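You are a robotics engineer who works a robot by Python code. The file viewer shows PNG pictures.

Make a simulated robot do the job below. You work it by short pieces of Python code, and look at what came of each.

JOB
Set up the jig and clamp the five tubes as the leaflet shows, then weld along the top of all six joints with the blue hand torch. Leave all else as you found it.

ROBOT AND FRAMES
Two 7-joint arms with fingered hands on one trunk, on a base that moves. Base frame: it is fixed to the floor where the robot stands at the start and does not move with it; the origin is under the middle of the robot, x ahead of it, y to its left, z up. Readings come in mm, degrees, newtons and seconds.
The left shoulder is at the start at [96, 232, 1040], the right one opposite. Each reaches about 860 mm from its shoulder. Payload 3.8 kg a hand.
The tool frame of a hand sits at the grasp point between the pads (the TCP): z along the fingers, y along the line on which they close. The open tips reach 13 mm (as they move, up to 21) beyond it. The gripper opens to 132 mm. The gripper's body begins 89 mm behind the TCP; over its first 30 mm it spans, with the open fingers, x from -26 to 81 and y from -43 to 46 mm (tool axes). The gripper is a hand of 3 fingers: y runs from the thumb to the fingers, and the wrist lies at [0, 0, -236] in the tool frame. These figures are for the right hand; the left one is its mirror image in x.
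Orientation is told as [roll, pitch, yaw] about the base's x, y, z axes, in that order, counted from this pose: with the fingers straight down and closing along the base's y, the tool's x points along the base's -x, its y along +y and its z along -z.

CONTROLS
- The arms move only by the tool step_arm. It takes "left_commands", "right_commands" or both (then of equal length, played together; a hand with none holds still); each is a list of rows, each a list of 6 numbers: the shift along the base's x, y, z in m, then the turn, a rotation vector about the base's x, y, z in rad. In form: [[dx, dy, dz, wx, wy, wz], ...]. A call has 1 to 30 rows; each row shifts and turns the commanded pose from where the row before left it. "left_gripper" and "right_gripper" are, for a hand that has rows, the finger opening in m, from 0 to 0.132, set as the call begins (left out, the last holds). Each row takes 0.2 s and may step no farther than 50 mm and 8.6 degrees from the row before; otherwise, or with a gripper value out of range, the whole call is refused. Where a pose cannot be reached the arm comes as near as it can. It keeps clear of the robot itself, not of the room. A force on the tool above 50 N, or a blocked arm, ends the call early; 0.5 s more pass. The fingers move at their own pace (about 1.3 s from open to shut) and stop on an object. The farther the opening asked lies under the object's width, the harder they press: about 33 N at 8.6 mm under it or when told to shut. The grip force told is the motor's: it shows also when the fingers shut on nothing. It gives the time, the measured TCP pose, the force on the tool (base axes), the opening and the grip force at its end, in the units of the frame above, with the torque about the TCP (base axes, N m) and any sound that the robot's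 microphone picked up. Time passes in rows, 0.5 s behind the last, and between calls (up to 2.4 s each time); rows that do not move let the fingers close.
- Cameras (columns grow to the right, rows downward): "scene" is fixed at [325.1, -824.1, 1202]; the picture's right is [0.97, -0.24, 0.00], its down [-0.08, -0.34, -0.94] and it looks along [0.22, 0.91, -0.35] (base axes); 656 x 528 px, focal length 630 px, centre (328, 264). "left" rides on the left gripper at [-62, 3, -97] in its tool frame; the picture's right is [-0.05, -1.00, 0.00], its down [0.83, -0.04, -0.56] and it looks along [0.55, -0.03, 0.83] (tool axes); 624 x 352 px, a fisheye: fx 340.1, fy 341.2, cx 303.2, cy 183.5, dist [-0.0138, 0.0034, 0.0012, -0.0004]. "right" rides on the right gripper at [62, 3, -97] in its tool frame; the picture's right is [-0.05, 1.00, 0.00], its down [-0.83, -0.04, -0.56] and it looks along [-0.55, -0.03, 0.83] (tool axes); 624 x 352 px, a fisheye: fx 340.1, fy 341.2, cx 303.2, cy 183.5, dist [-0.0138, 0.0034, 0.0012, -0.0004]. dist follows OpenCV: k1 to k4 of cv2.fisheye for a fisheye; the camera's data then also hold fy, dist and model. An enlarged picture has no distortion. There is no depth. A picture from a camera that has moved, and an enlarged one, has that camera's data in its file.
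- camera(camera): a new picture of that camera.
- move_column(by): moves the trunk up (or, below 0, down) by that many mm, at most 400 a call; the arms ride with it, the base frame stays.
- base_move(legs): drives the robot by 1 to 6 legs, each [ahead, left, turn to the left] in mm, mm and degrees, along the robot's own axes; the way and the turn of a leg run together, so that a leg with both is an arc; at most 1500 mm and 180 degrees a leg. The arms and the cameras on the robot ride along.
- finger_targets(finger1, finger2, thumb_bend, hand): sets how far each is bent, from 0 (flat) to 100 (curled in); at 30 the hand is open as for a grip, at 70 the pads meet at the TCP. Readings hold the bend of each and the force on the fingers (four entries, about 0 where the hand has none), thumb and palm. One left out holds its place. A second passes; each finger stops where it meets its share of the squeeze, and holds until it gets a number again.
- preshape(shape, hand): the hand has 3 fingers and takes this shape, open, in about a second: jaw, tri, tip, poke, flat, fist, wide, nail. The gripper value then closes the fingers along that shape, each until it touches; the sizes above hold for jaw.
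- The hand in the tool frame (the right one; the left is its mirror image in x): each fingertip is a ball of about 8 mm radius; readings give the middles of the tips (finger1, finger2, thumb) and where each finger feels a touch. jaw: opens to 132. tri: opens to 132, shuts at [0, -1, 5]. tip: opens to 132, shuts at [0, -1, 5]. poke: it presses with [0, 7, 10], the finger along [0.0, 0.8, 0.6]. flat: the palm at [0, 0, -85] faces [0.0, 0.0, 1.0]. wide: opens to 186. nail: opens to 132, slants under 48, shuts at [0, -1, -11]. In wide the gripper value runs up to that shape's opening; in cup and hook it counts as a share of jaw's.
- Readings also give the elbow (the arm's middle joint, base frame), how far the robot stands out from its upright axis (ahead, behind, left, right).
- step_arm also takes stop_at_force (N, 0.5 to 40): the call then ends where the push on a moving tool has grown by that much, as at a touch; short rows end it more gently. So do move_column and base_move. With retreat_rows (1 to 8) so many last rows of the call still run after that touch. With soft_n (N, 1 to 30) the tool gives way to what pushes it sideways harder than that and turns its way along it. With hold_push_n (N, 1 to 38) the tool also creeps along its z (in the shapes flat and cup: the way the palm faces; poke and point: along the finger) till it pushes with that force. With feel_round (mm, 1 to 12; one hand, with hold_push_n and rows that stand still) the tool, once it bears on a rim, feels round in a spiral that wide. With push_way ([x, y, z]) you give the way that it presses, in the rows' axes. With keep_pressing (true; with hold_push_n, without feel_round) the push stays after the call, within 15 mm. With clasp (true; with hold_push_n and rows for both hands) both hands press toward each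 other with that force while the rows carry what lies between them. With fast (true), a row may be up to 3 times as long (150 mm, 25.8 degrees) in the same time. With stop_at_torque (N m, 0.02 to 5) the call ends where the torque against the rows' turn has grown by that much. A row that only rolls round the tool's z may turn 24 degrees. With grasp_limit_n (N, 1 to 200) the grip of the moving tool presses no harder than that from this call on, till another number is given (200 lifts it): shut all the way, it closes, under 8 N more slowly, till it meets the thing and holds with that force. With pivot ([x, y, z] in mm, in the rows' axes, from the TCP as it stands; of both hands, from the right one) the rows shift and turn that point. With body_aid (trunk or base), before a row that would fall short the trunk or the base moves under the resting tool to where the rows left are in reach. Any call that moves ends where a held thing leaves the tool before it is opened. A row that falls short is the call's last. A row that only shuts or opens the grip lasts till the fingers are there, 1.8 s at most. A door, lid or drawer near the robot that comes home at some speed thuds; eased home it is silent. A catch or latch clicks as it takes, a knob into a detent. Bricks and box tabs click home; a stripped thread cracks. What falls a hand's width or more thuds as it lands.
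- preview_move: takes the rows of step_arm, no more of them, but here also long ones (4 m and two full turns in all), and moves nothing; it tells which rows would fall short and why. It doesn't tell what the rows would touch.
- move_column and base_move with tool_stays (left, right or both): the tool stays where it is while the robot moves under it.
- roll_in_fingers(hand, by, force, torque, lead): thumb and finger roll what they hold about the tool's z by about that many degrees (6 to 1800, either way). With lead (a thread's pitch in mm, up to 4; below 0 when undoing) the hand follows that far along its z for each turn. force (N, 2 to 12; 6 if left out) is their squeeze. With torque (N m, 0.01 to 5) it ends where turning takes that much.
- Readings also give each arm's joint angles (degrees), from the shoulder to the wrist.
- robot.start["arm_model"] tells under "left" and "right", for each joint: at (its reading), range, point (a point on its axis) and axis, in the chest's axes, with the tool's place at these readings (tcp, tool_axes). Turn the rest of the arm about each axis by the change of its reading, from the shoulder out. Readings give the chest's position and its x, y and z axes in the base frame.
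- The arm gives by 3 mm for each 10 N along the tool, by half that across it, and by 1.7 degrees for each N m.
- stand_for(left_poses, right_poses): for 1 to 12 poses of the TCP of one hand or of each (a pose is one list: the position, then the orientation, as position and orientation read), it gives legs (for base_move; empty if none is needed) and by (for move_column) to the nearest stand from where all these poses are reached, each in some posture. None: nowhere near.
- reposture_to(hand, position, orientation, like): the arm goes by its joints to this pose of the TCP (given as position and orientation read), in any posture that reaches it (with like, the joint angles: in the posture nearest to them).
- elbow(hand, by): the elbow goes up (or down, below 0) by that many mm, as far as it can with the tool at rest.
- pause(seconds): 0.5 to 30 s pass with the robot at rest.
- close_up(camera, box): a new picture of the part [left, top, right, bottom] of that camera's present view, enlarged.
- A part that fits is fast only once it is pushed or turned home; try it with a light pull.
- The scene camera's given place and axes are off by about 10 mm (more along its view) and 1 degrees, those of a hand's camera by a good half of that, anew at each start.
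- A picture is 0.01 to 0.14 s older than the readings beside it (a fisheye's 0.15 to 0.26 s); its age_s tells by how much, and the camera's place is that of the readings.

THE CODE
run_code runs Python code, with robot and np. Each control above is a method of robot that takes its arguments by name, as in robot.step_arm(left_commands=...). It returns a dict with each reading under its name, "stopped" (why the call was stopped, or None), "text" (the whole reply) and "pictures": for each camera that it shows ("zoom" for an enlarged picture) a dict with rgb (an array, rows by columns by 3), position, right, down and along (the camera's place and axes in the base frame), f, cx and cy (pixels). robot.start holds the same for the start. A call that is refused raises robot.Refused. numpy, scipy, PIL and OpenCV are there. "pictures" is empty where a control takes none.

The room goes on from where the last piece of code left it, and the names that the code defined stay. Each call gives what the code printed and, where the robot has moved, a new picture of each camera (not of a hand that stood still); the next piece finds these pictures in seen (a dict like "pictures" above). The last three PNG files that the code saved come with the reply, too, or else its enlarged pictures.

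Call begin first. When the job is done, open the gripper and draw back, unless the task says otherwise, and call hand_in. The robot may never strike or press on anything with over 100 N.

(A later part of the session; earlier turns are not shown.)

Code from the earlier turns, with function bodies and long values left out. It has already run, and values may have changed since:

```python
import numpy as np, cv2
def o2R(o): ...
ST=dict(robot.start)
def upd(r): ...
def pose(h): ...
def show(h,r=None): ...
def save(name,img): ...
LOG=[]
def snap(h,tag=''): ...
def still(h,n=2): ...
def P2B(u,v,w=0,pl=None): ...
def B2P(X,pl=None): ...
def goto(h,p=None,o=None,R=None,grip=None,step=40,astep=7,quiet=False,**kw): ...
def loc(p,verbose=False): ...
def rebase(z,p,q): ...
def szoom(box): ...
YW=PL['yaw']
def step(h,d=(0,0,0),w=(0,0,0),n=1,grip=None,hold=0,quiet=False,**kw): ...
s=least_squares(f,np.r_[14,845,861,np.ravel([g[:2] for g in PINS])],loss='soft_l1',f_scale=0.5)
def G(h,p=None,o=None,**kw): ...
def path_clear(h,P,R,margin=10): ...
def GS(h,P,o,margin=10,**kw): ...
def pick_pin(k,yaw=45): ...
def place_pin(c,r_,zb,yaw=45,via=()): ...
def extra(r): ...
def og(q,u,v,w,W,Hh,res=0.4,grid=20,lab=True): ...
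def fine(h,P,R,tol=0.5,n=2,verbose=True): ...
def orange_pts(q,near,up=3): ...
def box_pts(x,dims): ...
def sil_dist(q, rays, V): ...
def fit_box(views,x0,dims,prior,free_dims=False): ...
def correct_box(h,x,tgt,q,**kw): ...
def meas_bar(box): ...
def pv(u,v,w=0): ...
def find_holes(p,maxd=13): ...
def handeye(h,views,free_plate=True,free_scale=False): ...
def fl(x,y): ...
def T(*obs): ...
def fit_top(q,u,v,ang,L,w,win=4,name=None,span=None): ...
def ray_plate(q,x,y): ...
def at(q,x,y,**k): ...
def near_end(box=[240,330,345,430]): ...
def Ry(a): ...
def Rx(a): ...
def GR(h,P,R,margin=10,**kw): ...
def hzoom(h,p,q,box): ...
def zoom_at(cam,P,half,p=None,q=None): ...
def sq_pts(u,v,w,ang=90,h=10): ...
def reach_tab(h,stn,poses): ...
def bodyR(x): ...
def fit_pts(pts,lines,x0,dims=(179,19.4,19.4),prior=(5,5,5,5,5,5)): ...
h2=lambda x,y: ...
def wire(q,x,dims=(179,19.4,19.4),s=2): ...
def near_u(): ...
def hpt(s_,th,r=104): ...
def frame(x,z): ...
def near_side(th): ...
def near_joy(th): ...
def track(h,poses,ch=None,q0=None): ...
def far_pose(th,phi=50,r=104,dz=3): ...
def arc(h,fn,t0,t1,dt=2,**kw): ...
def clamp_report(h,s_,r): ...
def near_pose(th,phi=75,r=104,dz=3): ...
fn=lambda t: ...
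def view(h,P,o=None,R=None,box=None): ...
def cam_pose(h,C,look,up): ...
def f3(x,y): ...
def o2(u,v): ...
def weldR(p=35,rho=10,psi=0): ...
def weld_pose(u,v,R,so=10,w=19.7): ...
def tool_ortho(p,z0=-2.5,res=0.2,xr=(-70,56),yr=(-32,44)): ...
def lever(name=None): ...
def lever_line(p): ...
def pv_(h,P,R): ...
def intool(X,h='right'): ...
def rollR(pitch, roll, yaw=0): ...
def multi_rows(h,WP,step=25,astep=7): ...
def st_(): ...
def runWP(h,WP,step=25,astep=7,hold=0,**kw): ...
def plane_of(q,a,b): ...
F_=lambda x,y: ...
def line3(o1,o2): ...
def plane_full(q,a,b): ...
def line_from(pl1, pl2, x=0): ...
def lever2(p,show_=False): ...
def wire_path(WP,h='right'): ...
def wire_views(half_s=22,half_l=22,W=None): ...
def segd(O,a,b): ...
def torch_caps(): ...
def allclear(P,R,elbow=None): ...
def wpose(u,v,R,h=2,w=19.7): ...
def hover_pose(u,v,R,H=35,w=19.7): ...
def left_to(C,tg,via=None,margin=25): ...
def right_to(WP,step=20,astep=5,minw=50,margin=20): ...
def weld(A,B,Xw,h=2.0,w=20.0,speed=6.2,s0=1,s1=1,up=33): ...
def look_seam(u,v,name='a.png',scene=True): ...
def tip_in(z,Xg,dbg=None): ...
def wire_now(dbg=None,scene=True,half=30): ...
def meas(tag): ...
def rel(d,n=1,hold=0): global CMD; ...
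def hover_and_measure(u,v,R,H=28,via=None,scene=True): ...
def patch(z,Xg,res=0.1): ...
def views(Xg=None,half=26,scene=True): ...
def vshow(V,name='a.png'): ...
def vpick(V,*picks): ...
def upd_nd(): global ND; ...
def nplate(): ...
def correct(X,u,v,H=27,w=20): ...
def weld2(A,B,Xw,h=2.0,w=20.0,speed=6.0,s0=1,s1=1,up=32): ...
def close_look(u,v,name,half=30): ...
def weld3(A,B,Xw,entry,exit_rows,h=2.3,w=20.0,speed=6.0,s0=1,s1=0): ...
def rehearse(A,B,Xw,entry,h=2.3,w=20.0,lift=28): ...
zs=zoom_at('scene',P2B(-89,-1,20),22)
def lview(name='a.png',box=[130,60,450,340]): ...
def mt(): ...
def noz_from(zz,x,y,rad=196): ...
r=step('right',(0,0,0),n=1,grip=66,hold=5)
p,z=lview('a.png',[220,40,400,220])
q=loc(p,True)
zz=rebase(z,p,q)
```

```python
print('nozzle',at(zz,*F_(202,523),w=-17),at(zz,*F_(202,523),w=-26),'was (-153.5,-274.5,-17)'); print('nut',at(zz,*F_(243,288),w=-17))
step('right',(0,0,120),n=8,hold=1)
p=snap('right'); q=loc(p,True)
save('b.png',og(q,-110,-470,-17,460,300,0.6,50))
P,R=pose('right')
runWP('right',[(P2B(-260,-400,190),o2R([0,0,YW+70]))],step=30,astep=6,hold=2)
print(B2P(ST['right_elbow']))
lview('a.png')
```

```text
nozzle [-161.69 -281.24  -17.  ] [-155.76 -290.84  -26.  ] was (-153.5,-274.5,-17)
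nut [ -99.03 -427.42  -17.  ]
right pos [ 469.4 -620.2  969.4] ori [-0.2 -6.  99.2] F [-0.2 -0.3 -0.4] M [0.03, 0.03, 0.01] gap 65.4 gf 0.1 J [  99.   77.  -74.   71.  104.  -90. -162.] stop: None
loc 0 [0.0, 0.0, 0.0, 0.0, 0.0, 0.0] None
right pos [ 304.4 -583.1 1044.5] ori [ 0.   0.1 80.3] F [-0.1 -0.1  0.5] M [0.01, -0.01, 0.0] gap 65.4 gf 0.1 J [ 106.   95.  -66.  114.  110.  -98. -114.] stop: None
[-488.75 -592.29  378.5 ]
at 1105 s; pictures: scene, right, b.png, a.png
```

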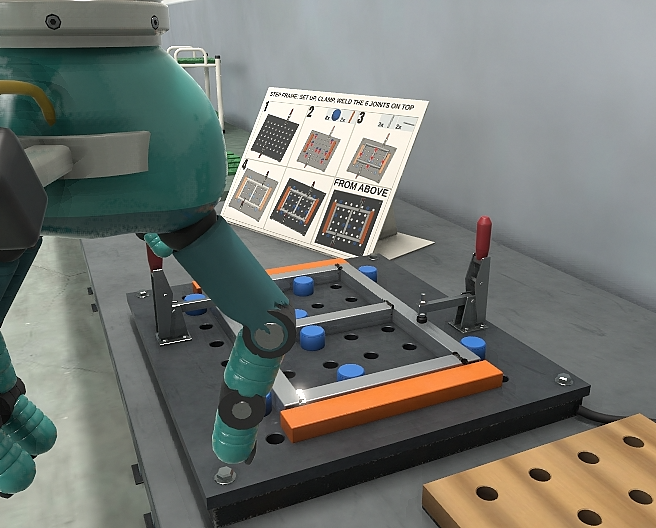

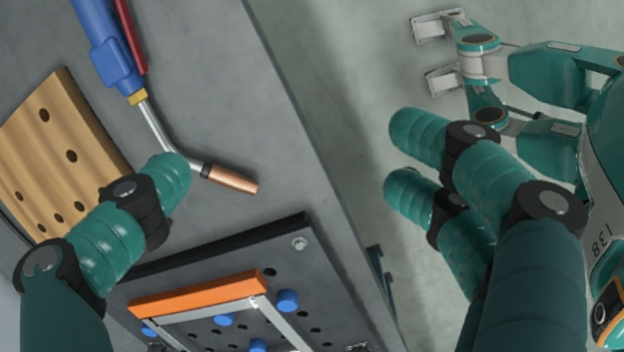

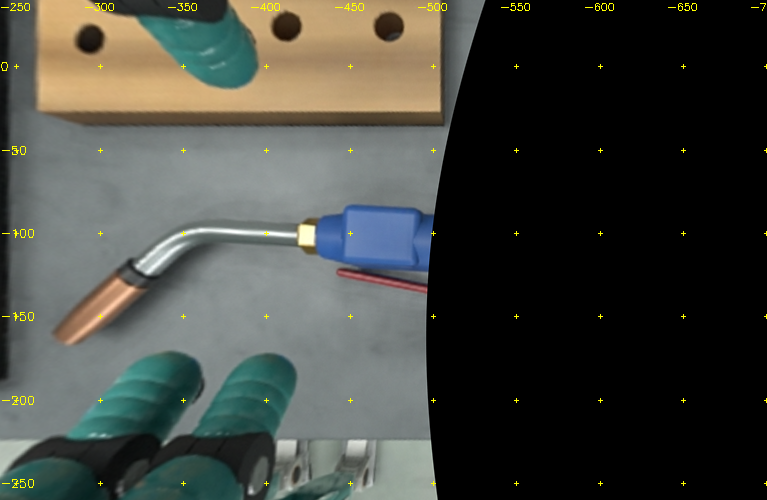

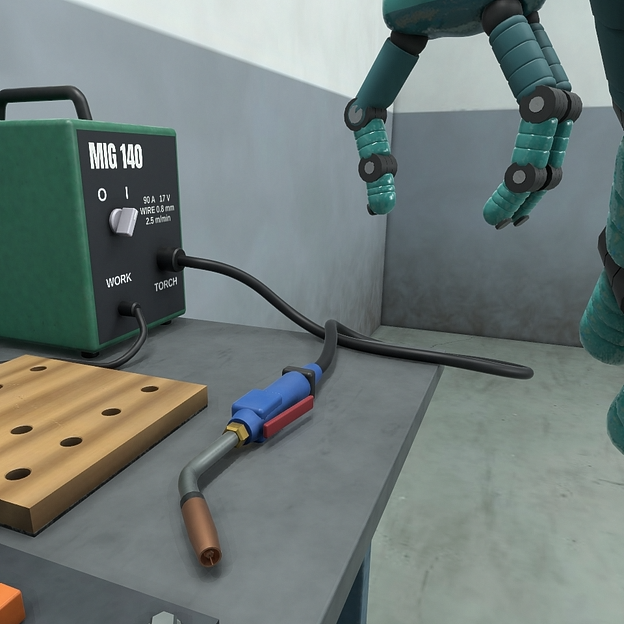

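```python
r=goto('right',P2B(-370,-470,60),[0,0,YW+70],grip=132,step=30,grasp_limit_n=200)
Pl,Rl=pose('left')
left_to((-90,20,390),(0,0,20),via=[(P2B(-230,-60,290),Rl)]); still('left',2)
p=snap('left'); q=loc(p,True); z=hzoom('left',p,q,[130,10,480,345])
save('a.png',og(z,0,0,20,480,420,0.5,1000,lab=False))
s=snap('scene'); save('b.png',np.hstack([robot.start['pictures']['scene']['rgb'],s['rgb']]))
zs=szoom([225,85,435,260]); save('c.png',zs['rgb'])
```

```text
right pos [ 213.1 -671.7  913.7] ori [ 0.   0.  80.4] F [0.3 0.  0.4] M [0.01, 0.0, 0.02] gap 131.1 gf 0.1 J [  94.  119.  -83.  136.   99.  -72. -124.] stop: None
left TCP [-62.  14. 280.] [  1. -20. 175.] clear 124 left hand would fall short: row 13, 14 (row 13: joint 6 at its end (1 is at the shoulder); short by 14.0 mm and 6.0 degrees; no clear posture reaches the last pose from here; it does with the base 200.0 mm ahead and 0.0 to the left; it does with the tool turned by [-3.0, -30.0, 0.0] degrees about the base axes; with body_aid the robot looks for a place from which the rows are in reach)
Traceback (most recent call last):
  File "code185", line 4, in <module>
    left_to((-90,20,390),(0,0,20),via=[(P2B(-230,-60,290),Rl)]); still('left',2)
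    ~~~~~~~^^^^^^^^^^^^^^^^^^^^^^^^^^^^^^^^^^^^^^^^^^^^^^^^^^^^
  File "code144", line 14, in left_to
    if best<margin or not t_.startswith('every'): raise Halt('left path')
                                                  ^^^^^^^^^^^^^^^^^^^^^^^
Halt: left path
at 1107 s; pictures: scene, right
```

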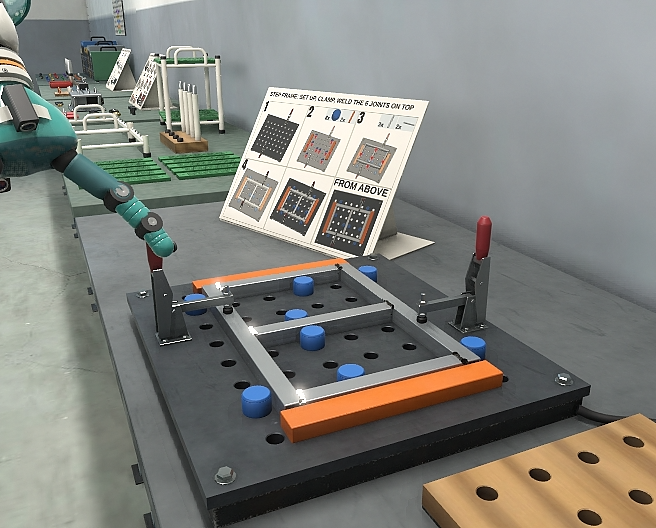

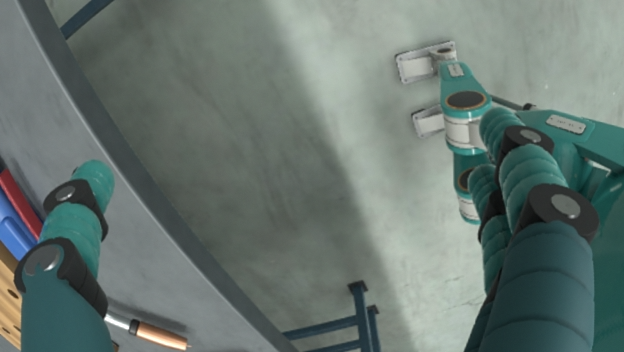

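```python
Pl,Rl=pose('left')
left_to((-60,190,340),(0,-10,20),via=[(P2B(-230,-60,280),Rl)]); still('left',2)
p=snap('left'); q=loc(p,True); z=hzoom('left',p,q,[150,10,470,330])
save('a.png',og(z,0,0,20,480,420,0.5,1000,lab=False))
s=snap('scene'); save('b.png',np.hstack([robot.start['pictures']['scene']['rgb'],s['rgb']]))
zs=szoom([225,85,435,260]); save('c.png',zs['rgb'])
```

```text
left TCP [-42. 130. 245.] [ -0.  -1. 114.] clear 88 every row is in reach
left pos [ 426.8  -23.9 1098.8] ori [  0.5  -0.3 114. ] F [0.3 0.2 0.3] M [0.01, -0.01, 0.02] gap 131.4 gf 0.0 J [125.  47. -82.  46. -75. 104.  42.] stop: None
loc 22 [-1.0, -0.46, -0.81, -0.13, 0.04, -0.04] 0.09
at 1110 s; pictures: scene, left, a.png, b.png, c.png
```

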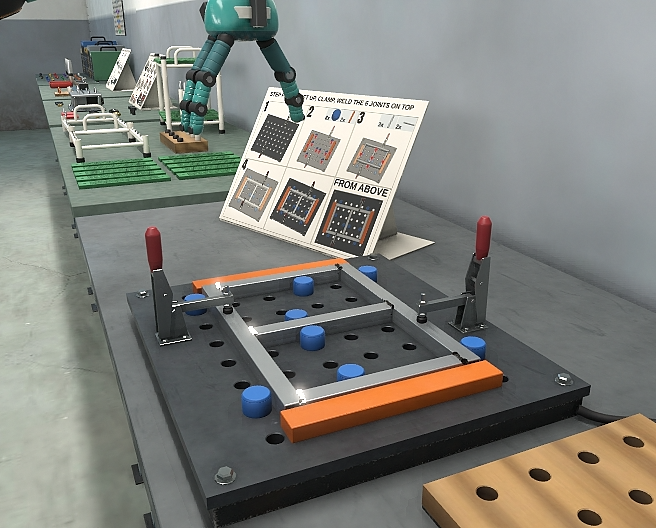

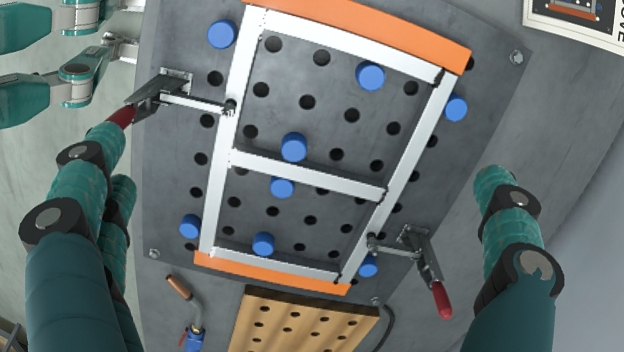

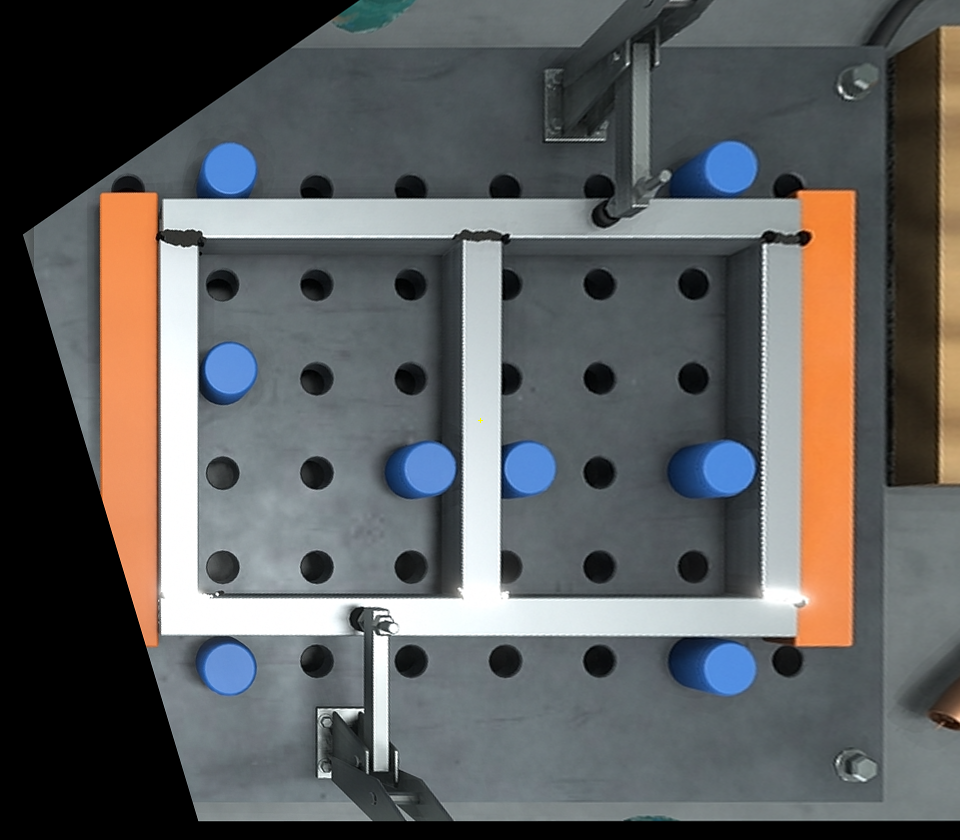

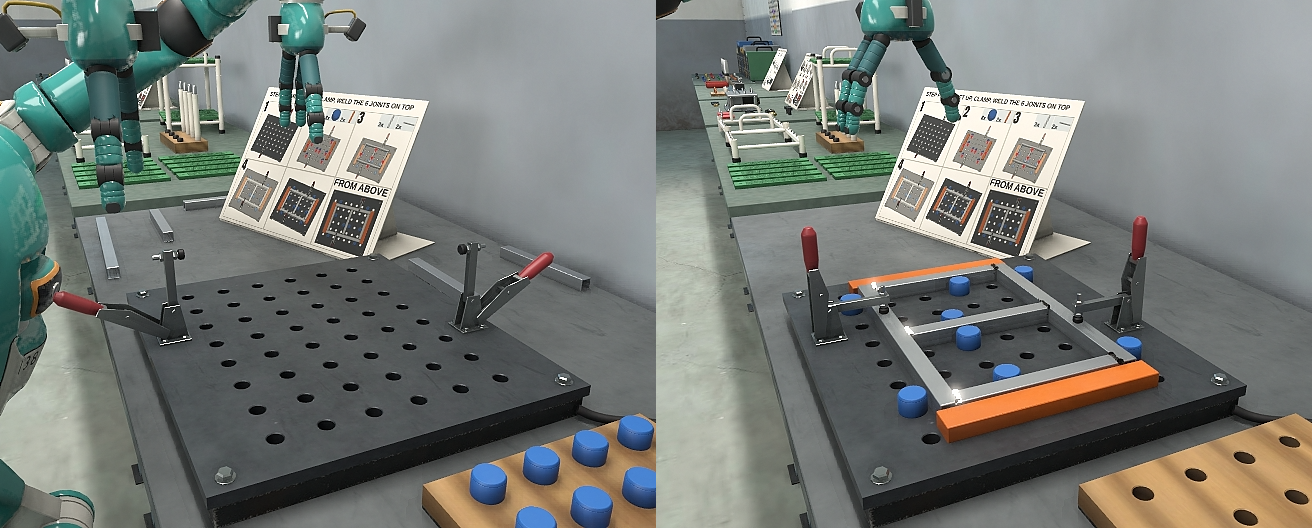

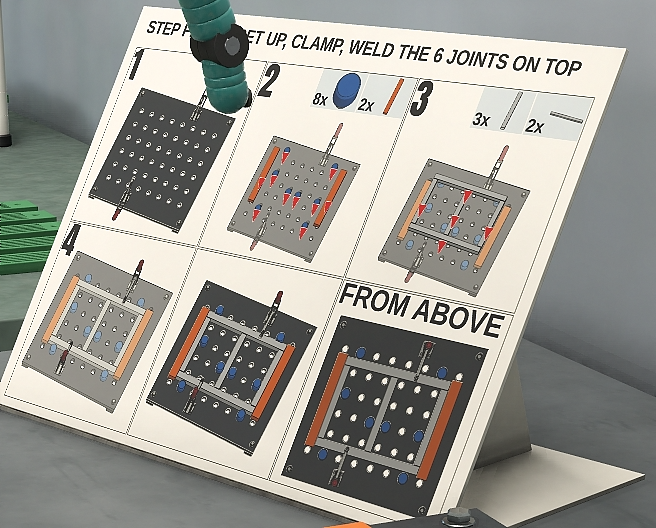

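```python
GS('left',P2B(-330,260,240),[0,0,YW+90]); upd(robot.pause(seconds=2)); show('left'); show('right')
p=snap('right'); q=loc(p)
```

```text
left pos [ 124.9   53.5 1094. ] ori [-0.1 -0.3 99.9] F [0.4 0.  0.3] M [0.03, -0.03, -0.01] gap 131.4 gf 0.1 J [119. 105. -70. 123. -60. 103.  50.] stop: None
right pos [ 212.1 -671.4  912.5] ori [-0.1  0.1 80.4] F [ 0.9 -0.2  0.1] M [-0.01, 0.05, -0.02] gap 131.1 gf 0.2 J [  93.  119.  -84.  135.   99.  -71. -124.] stop: None
at 1114 s; pictures: scene, left
```

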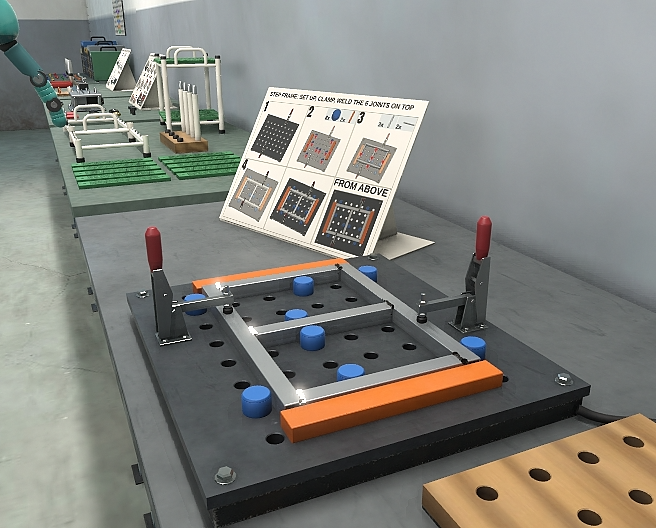

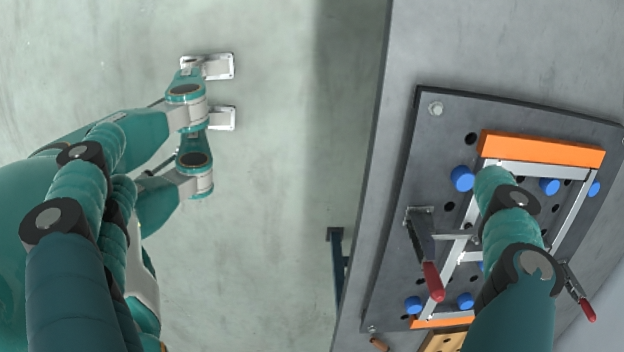

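Request:
hand_in()

```text
Handed in.
```

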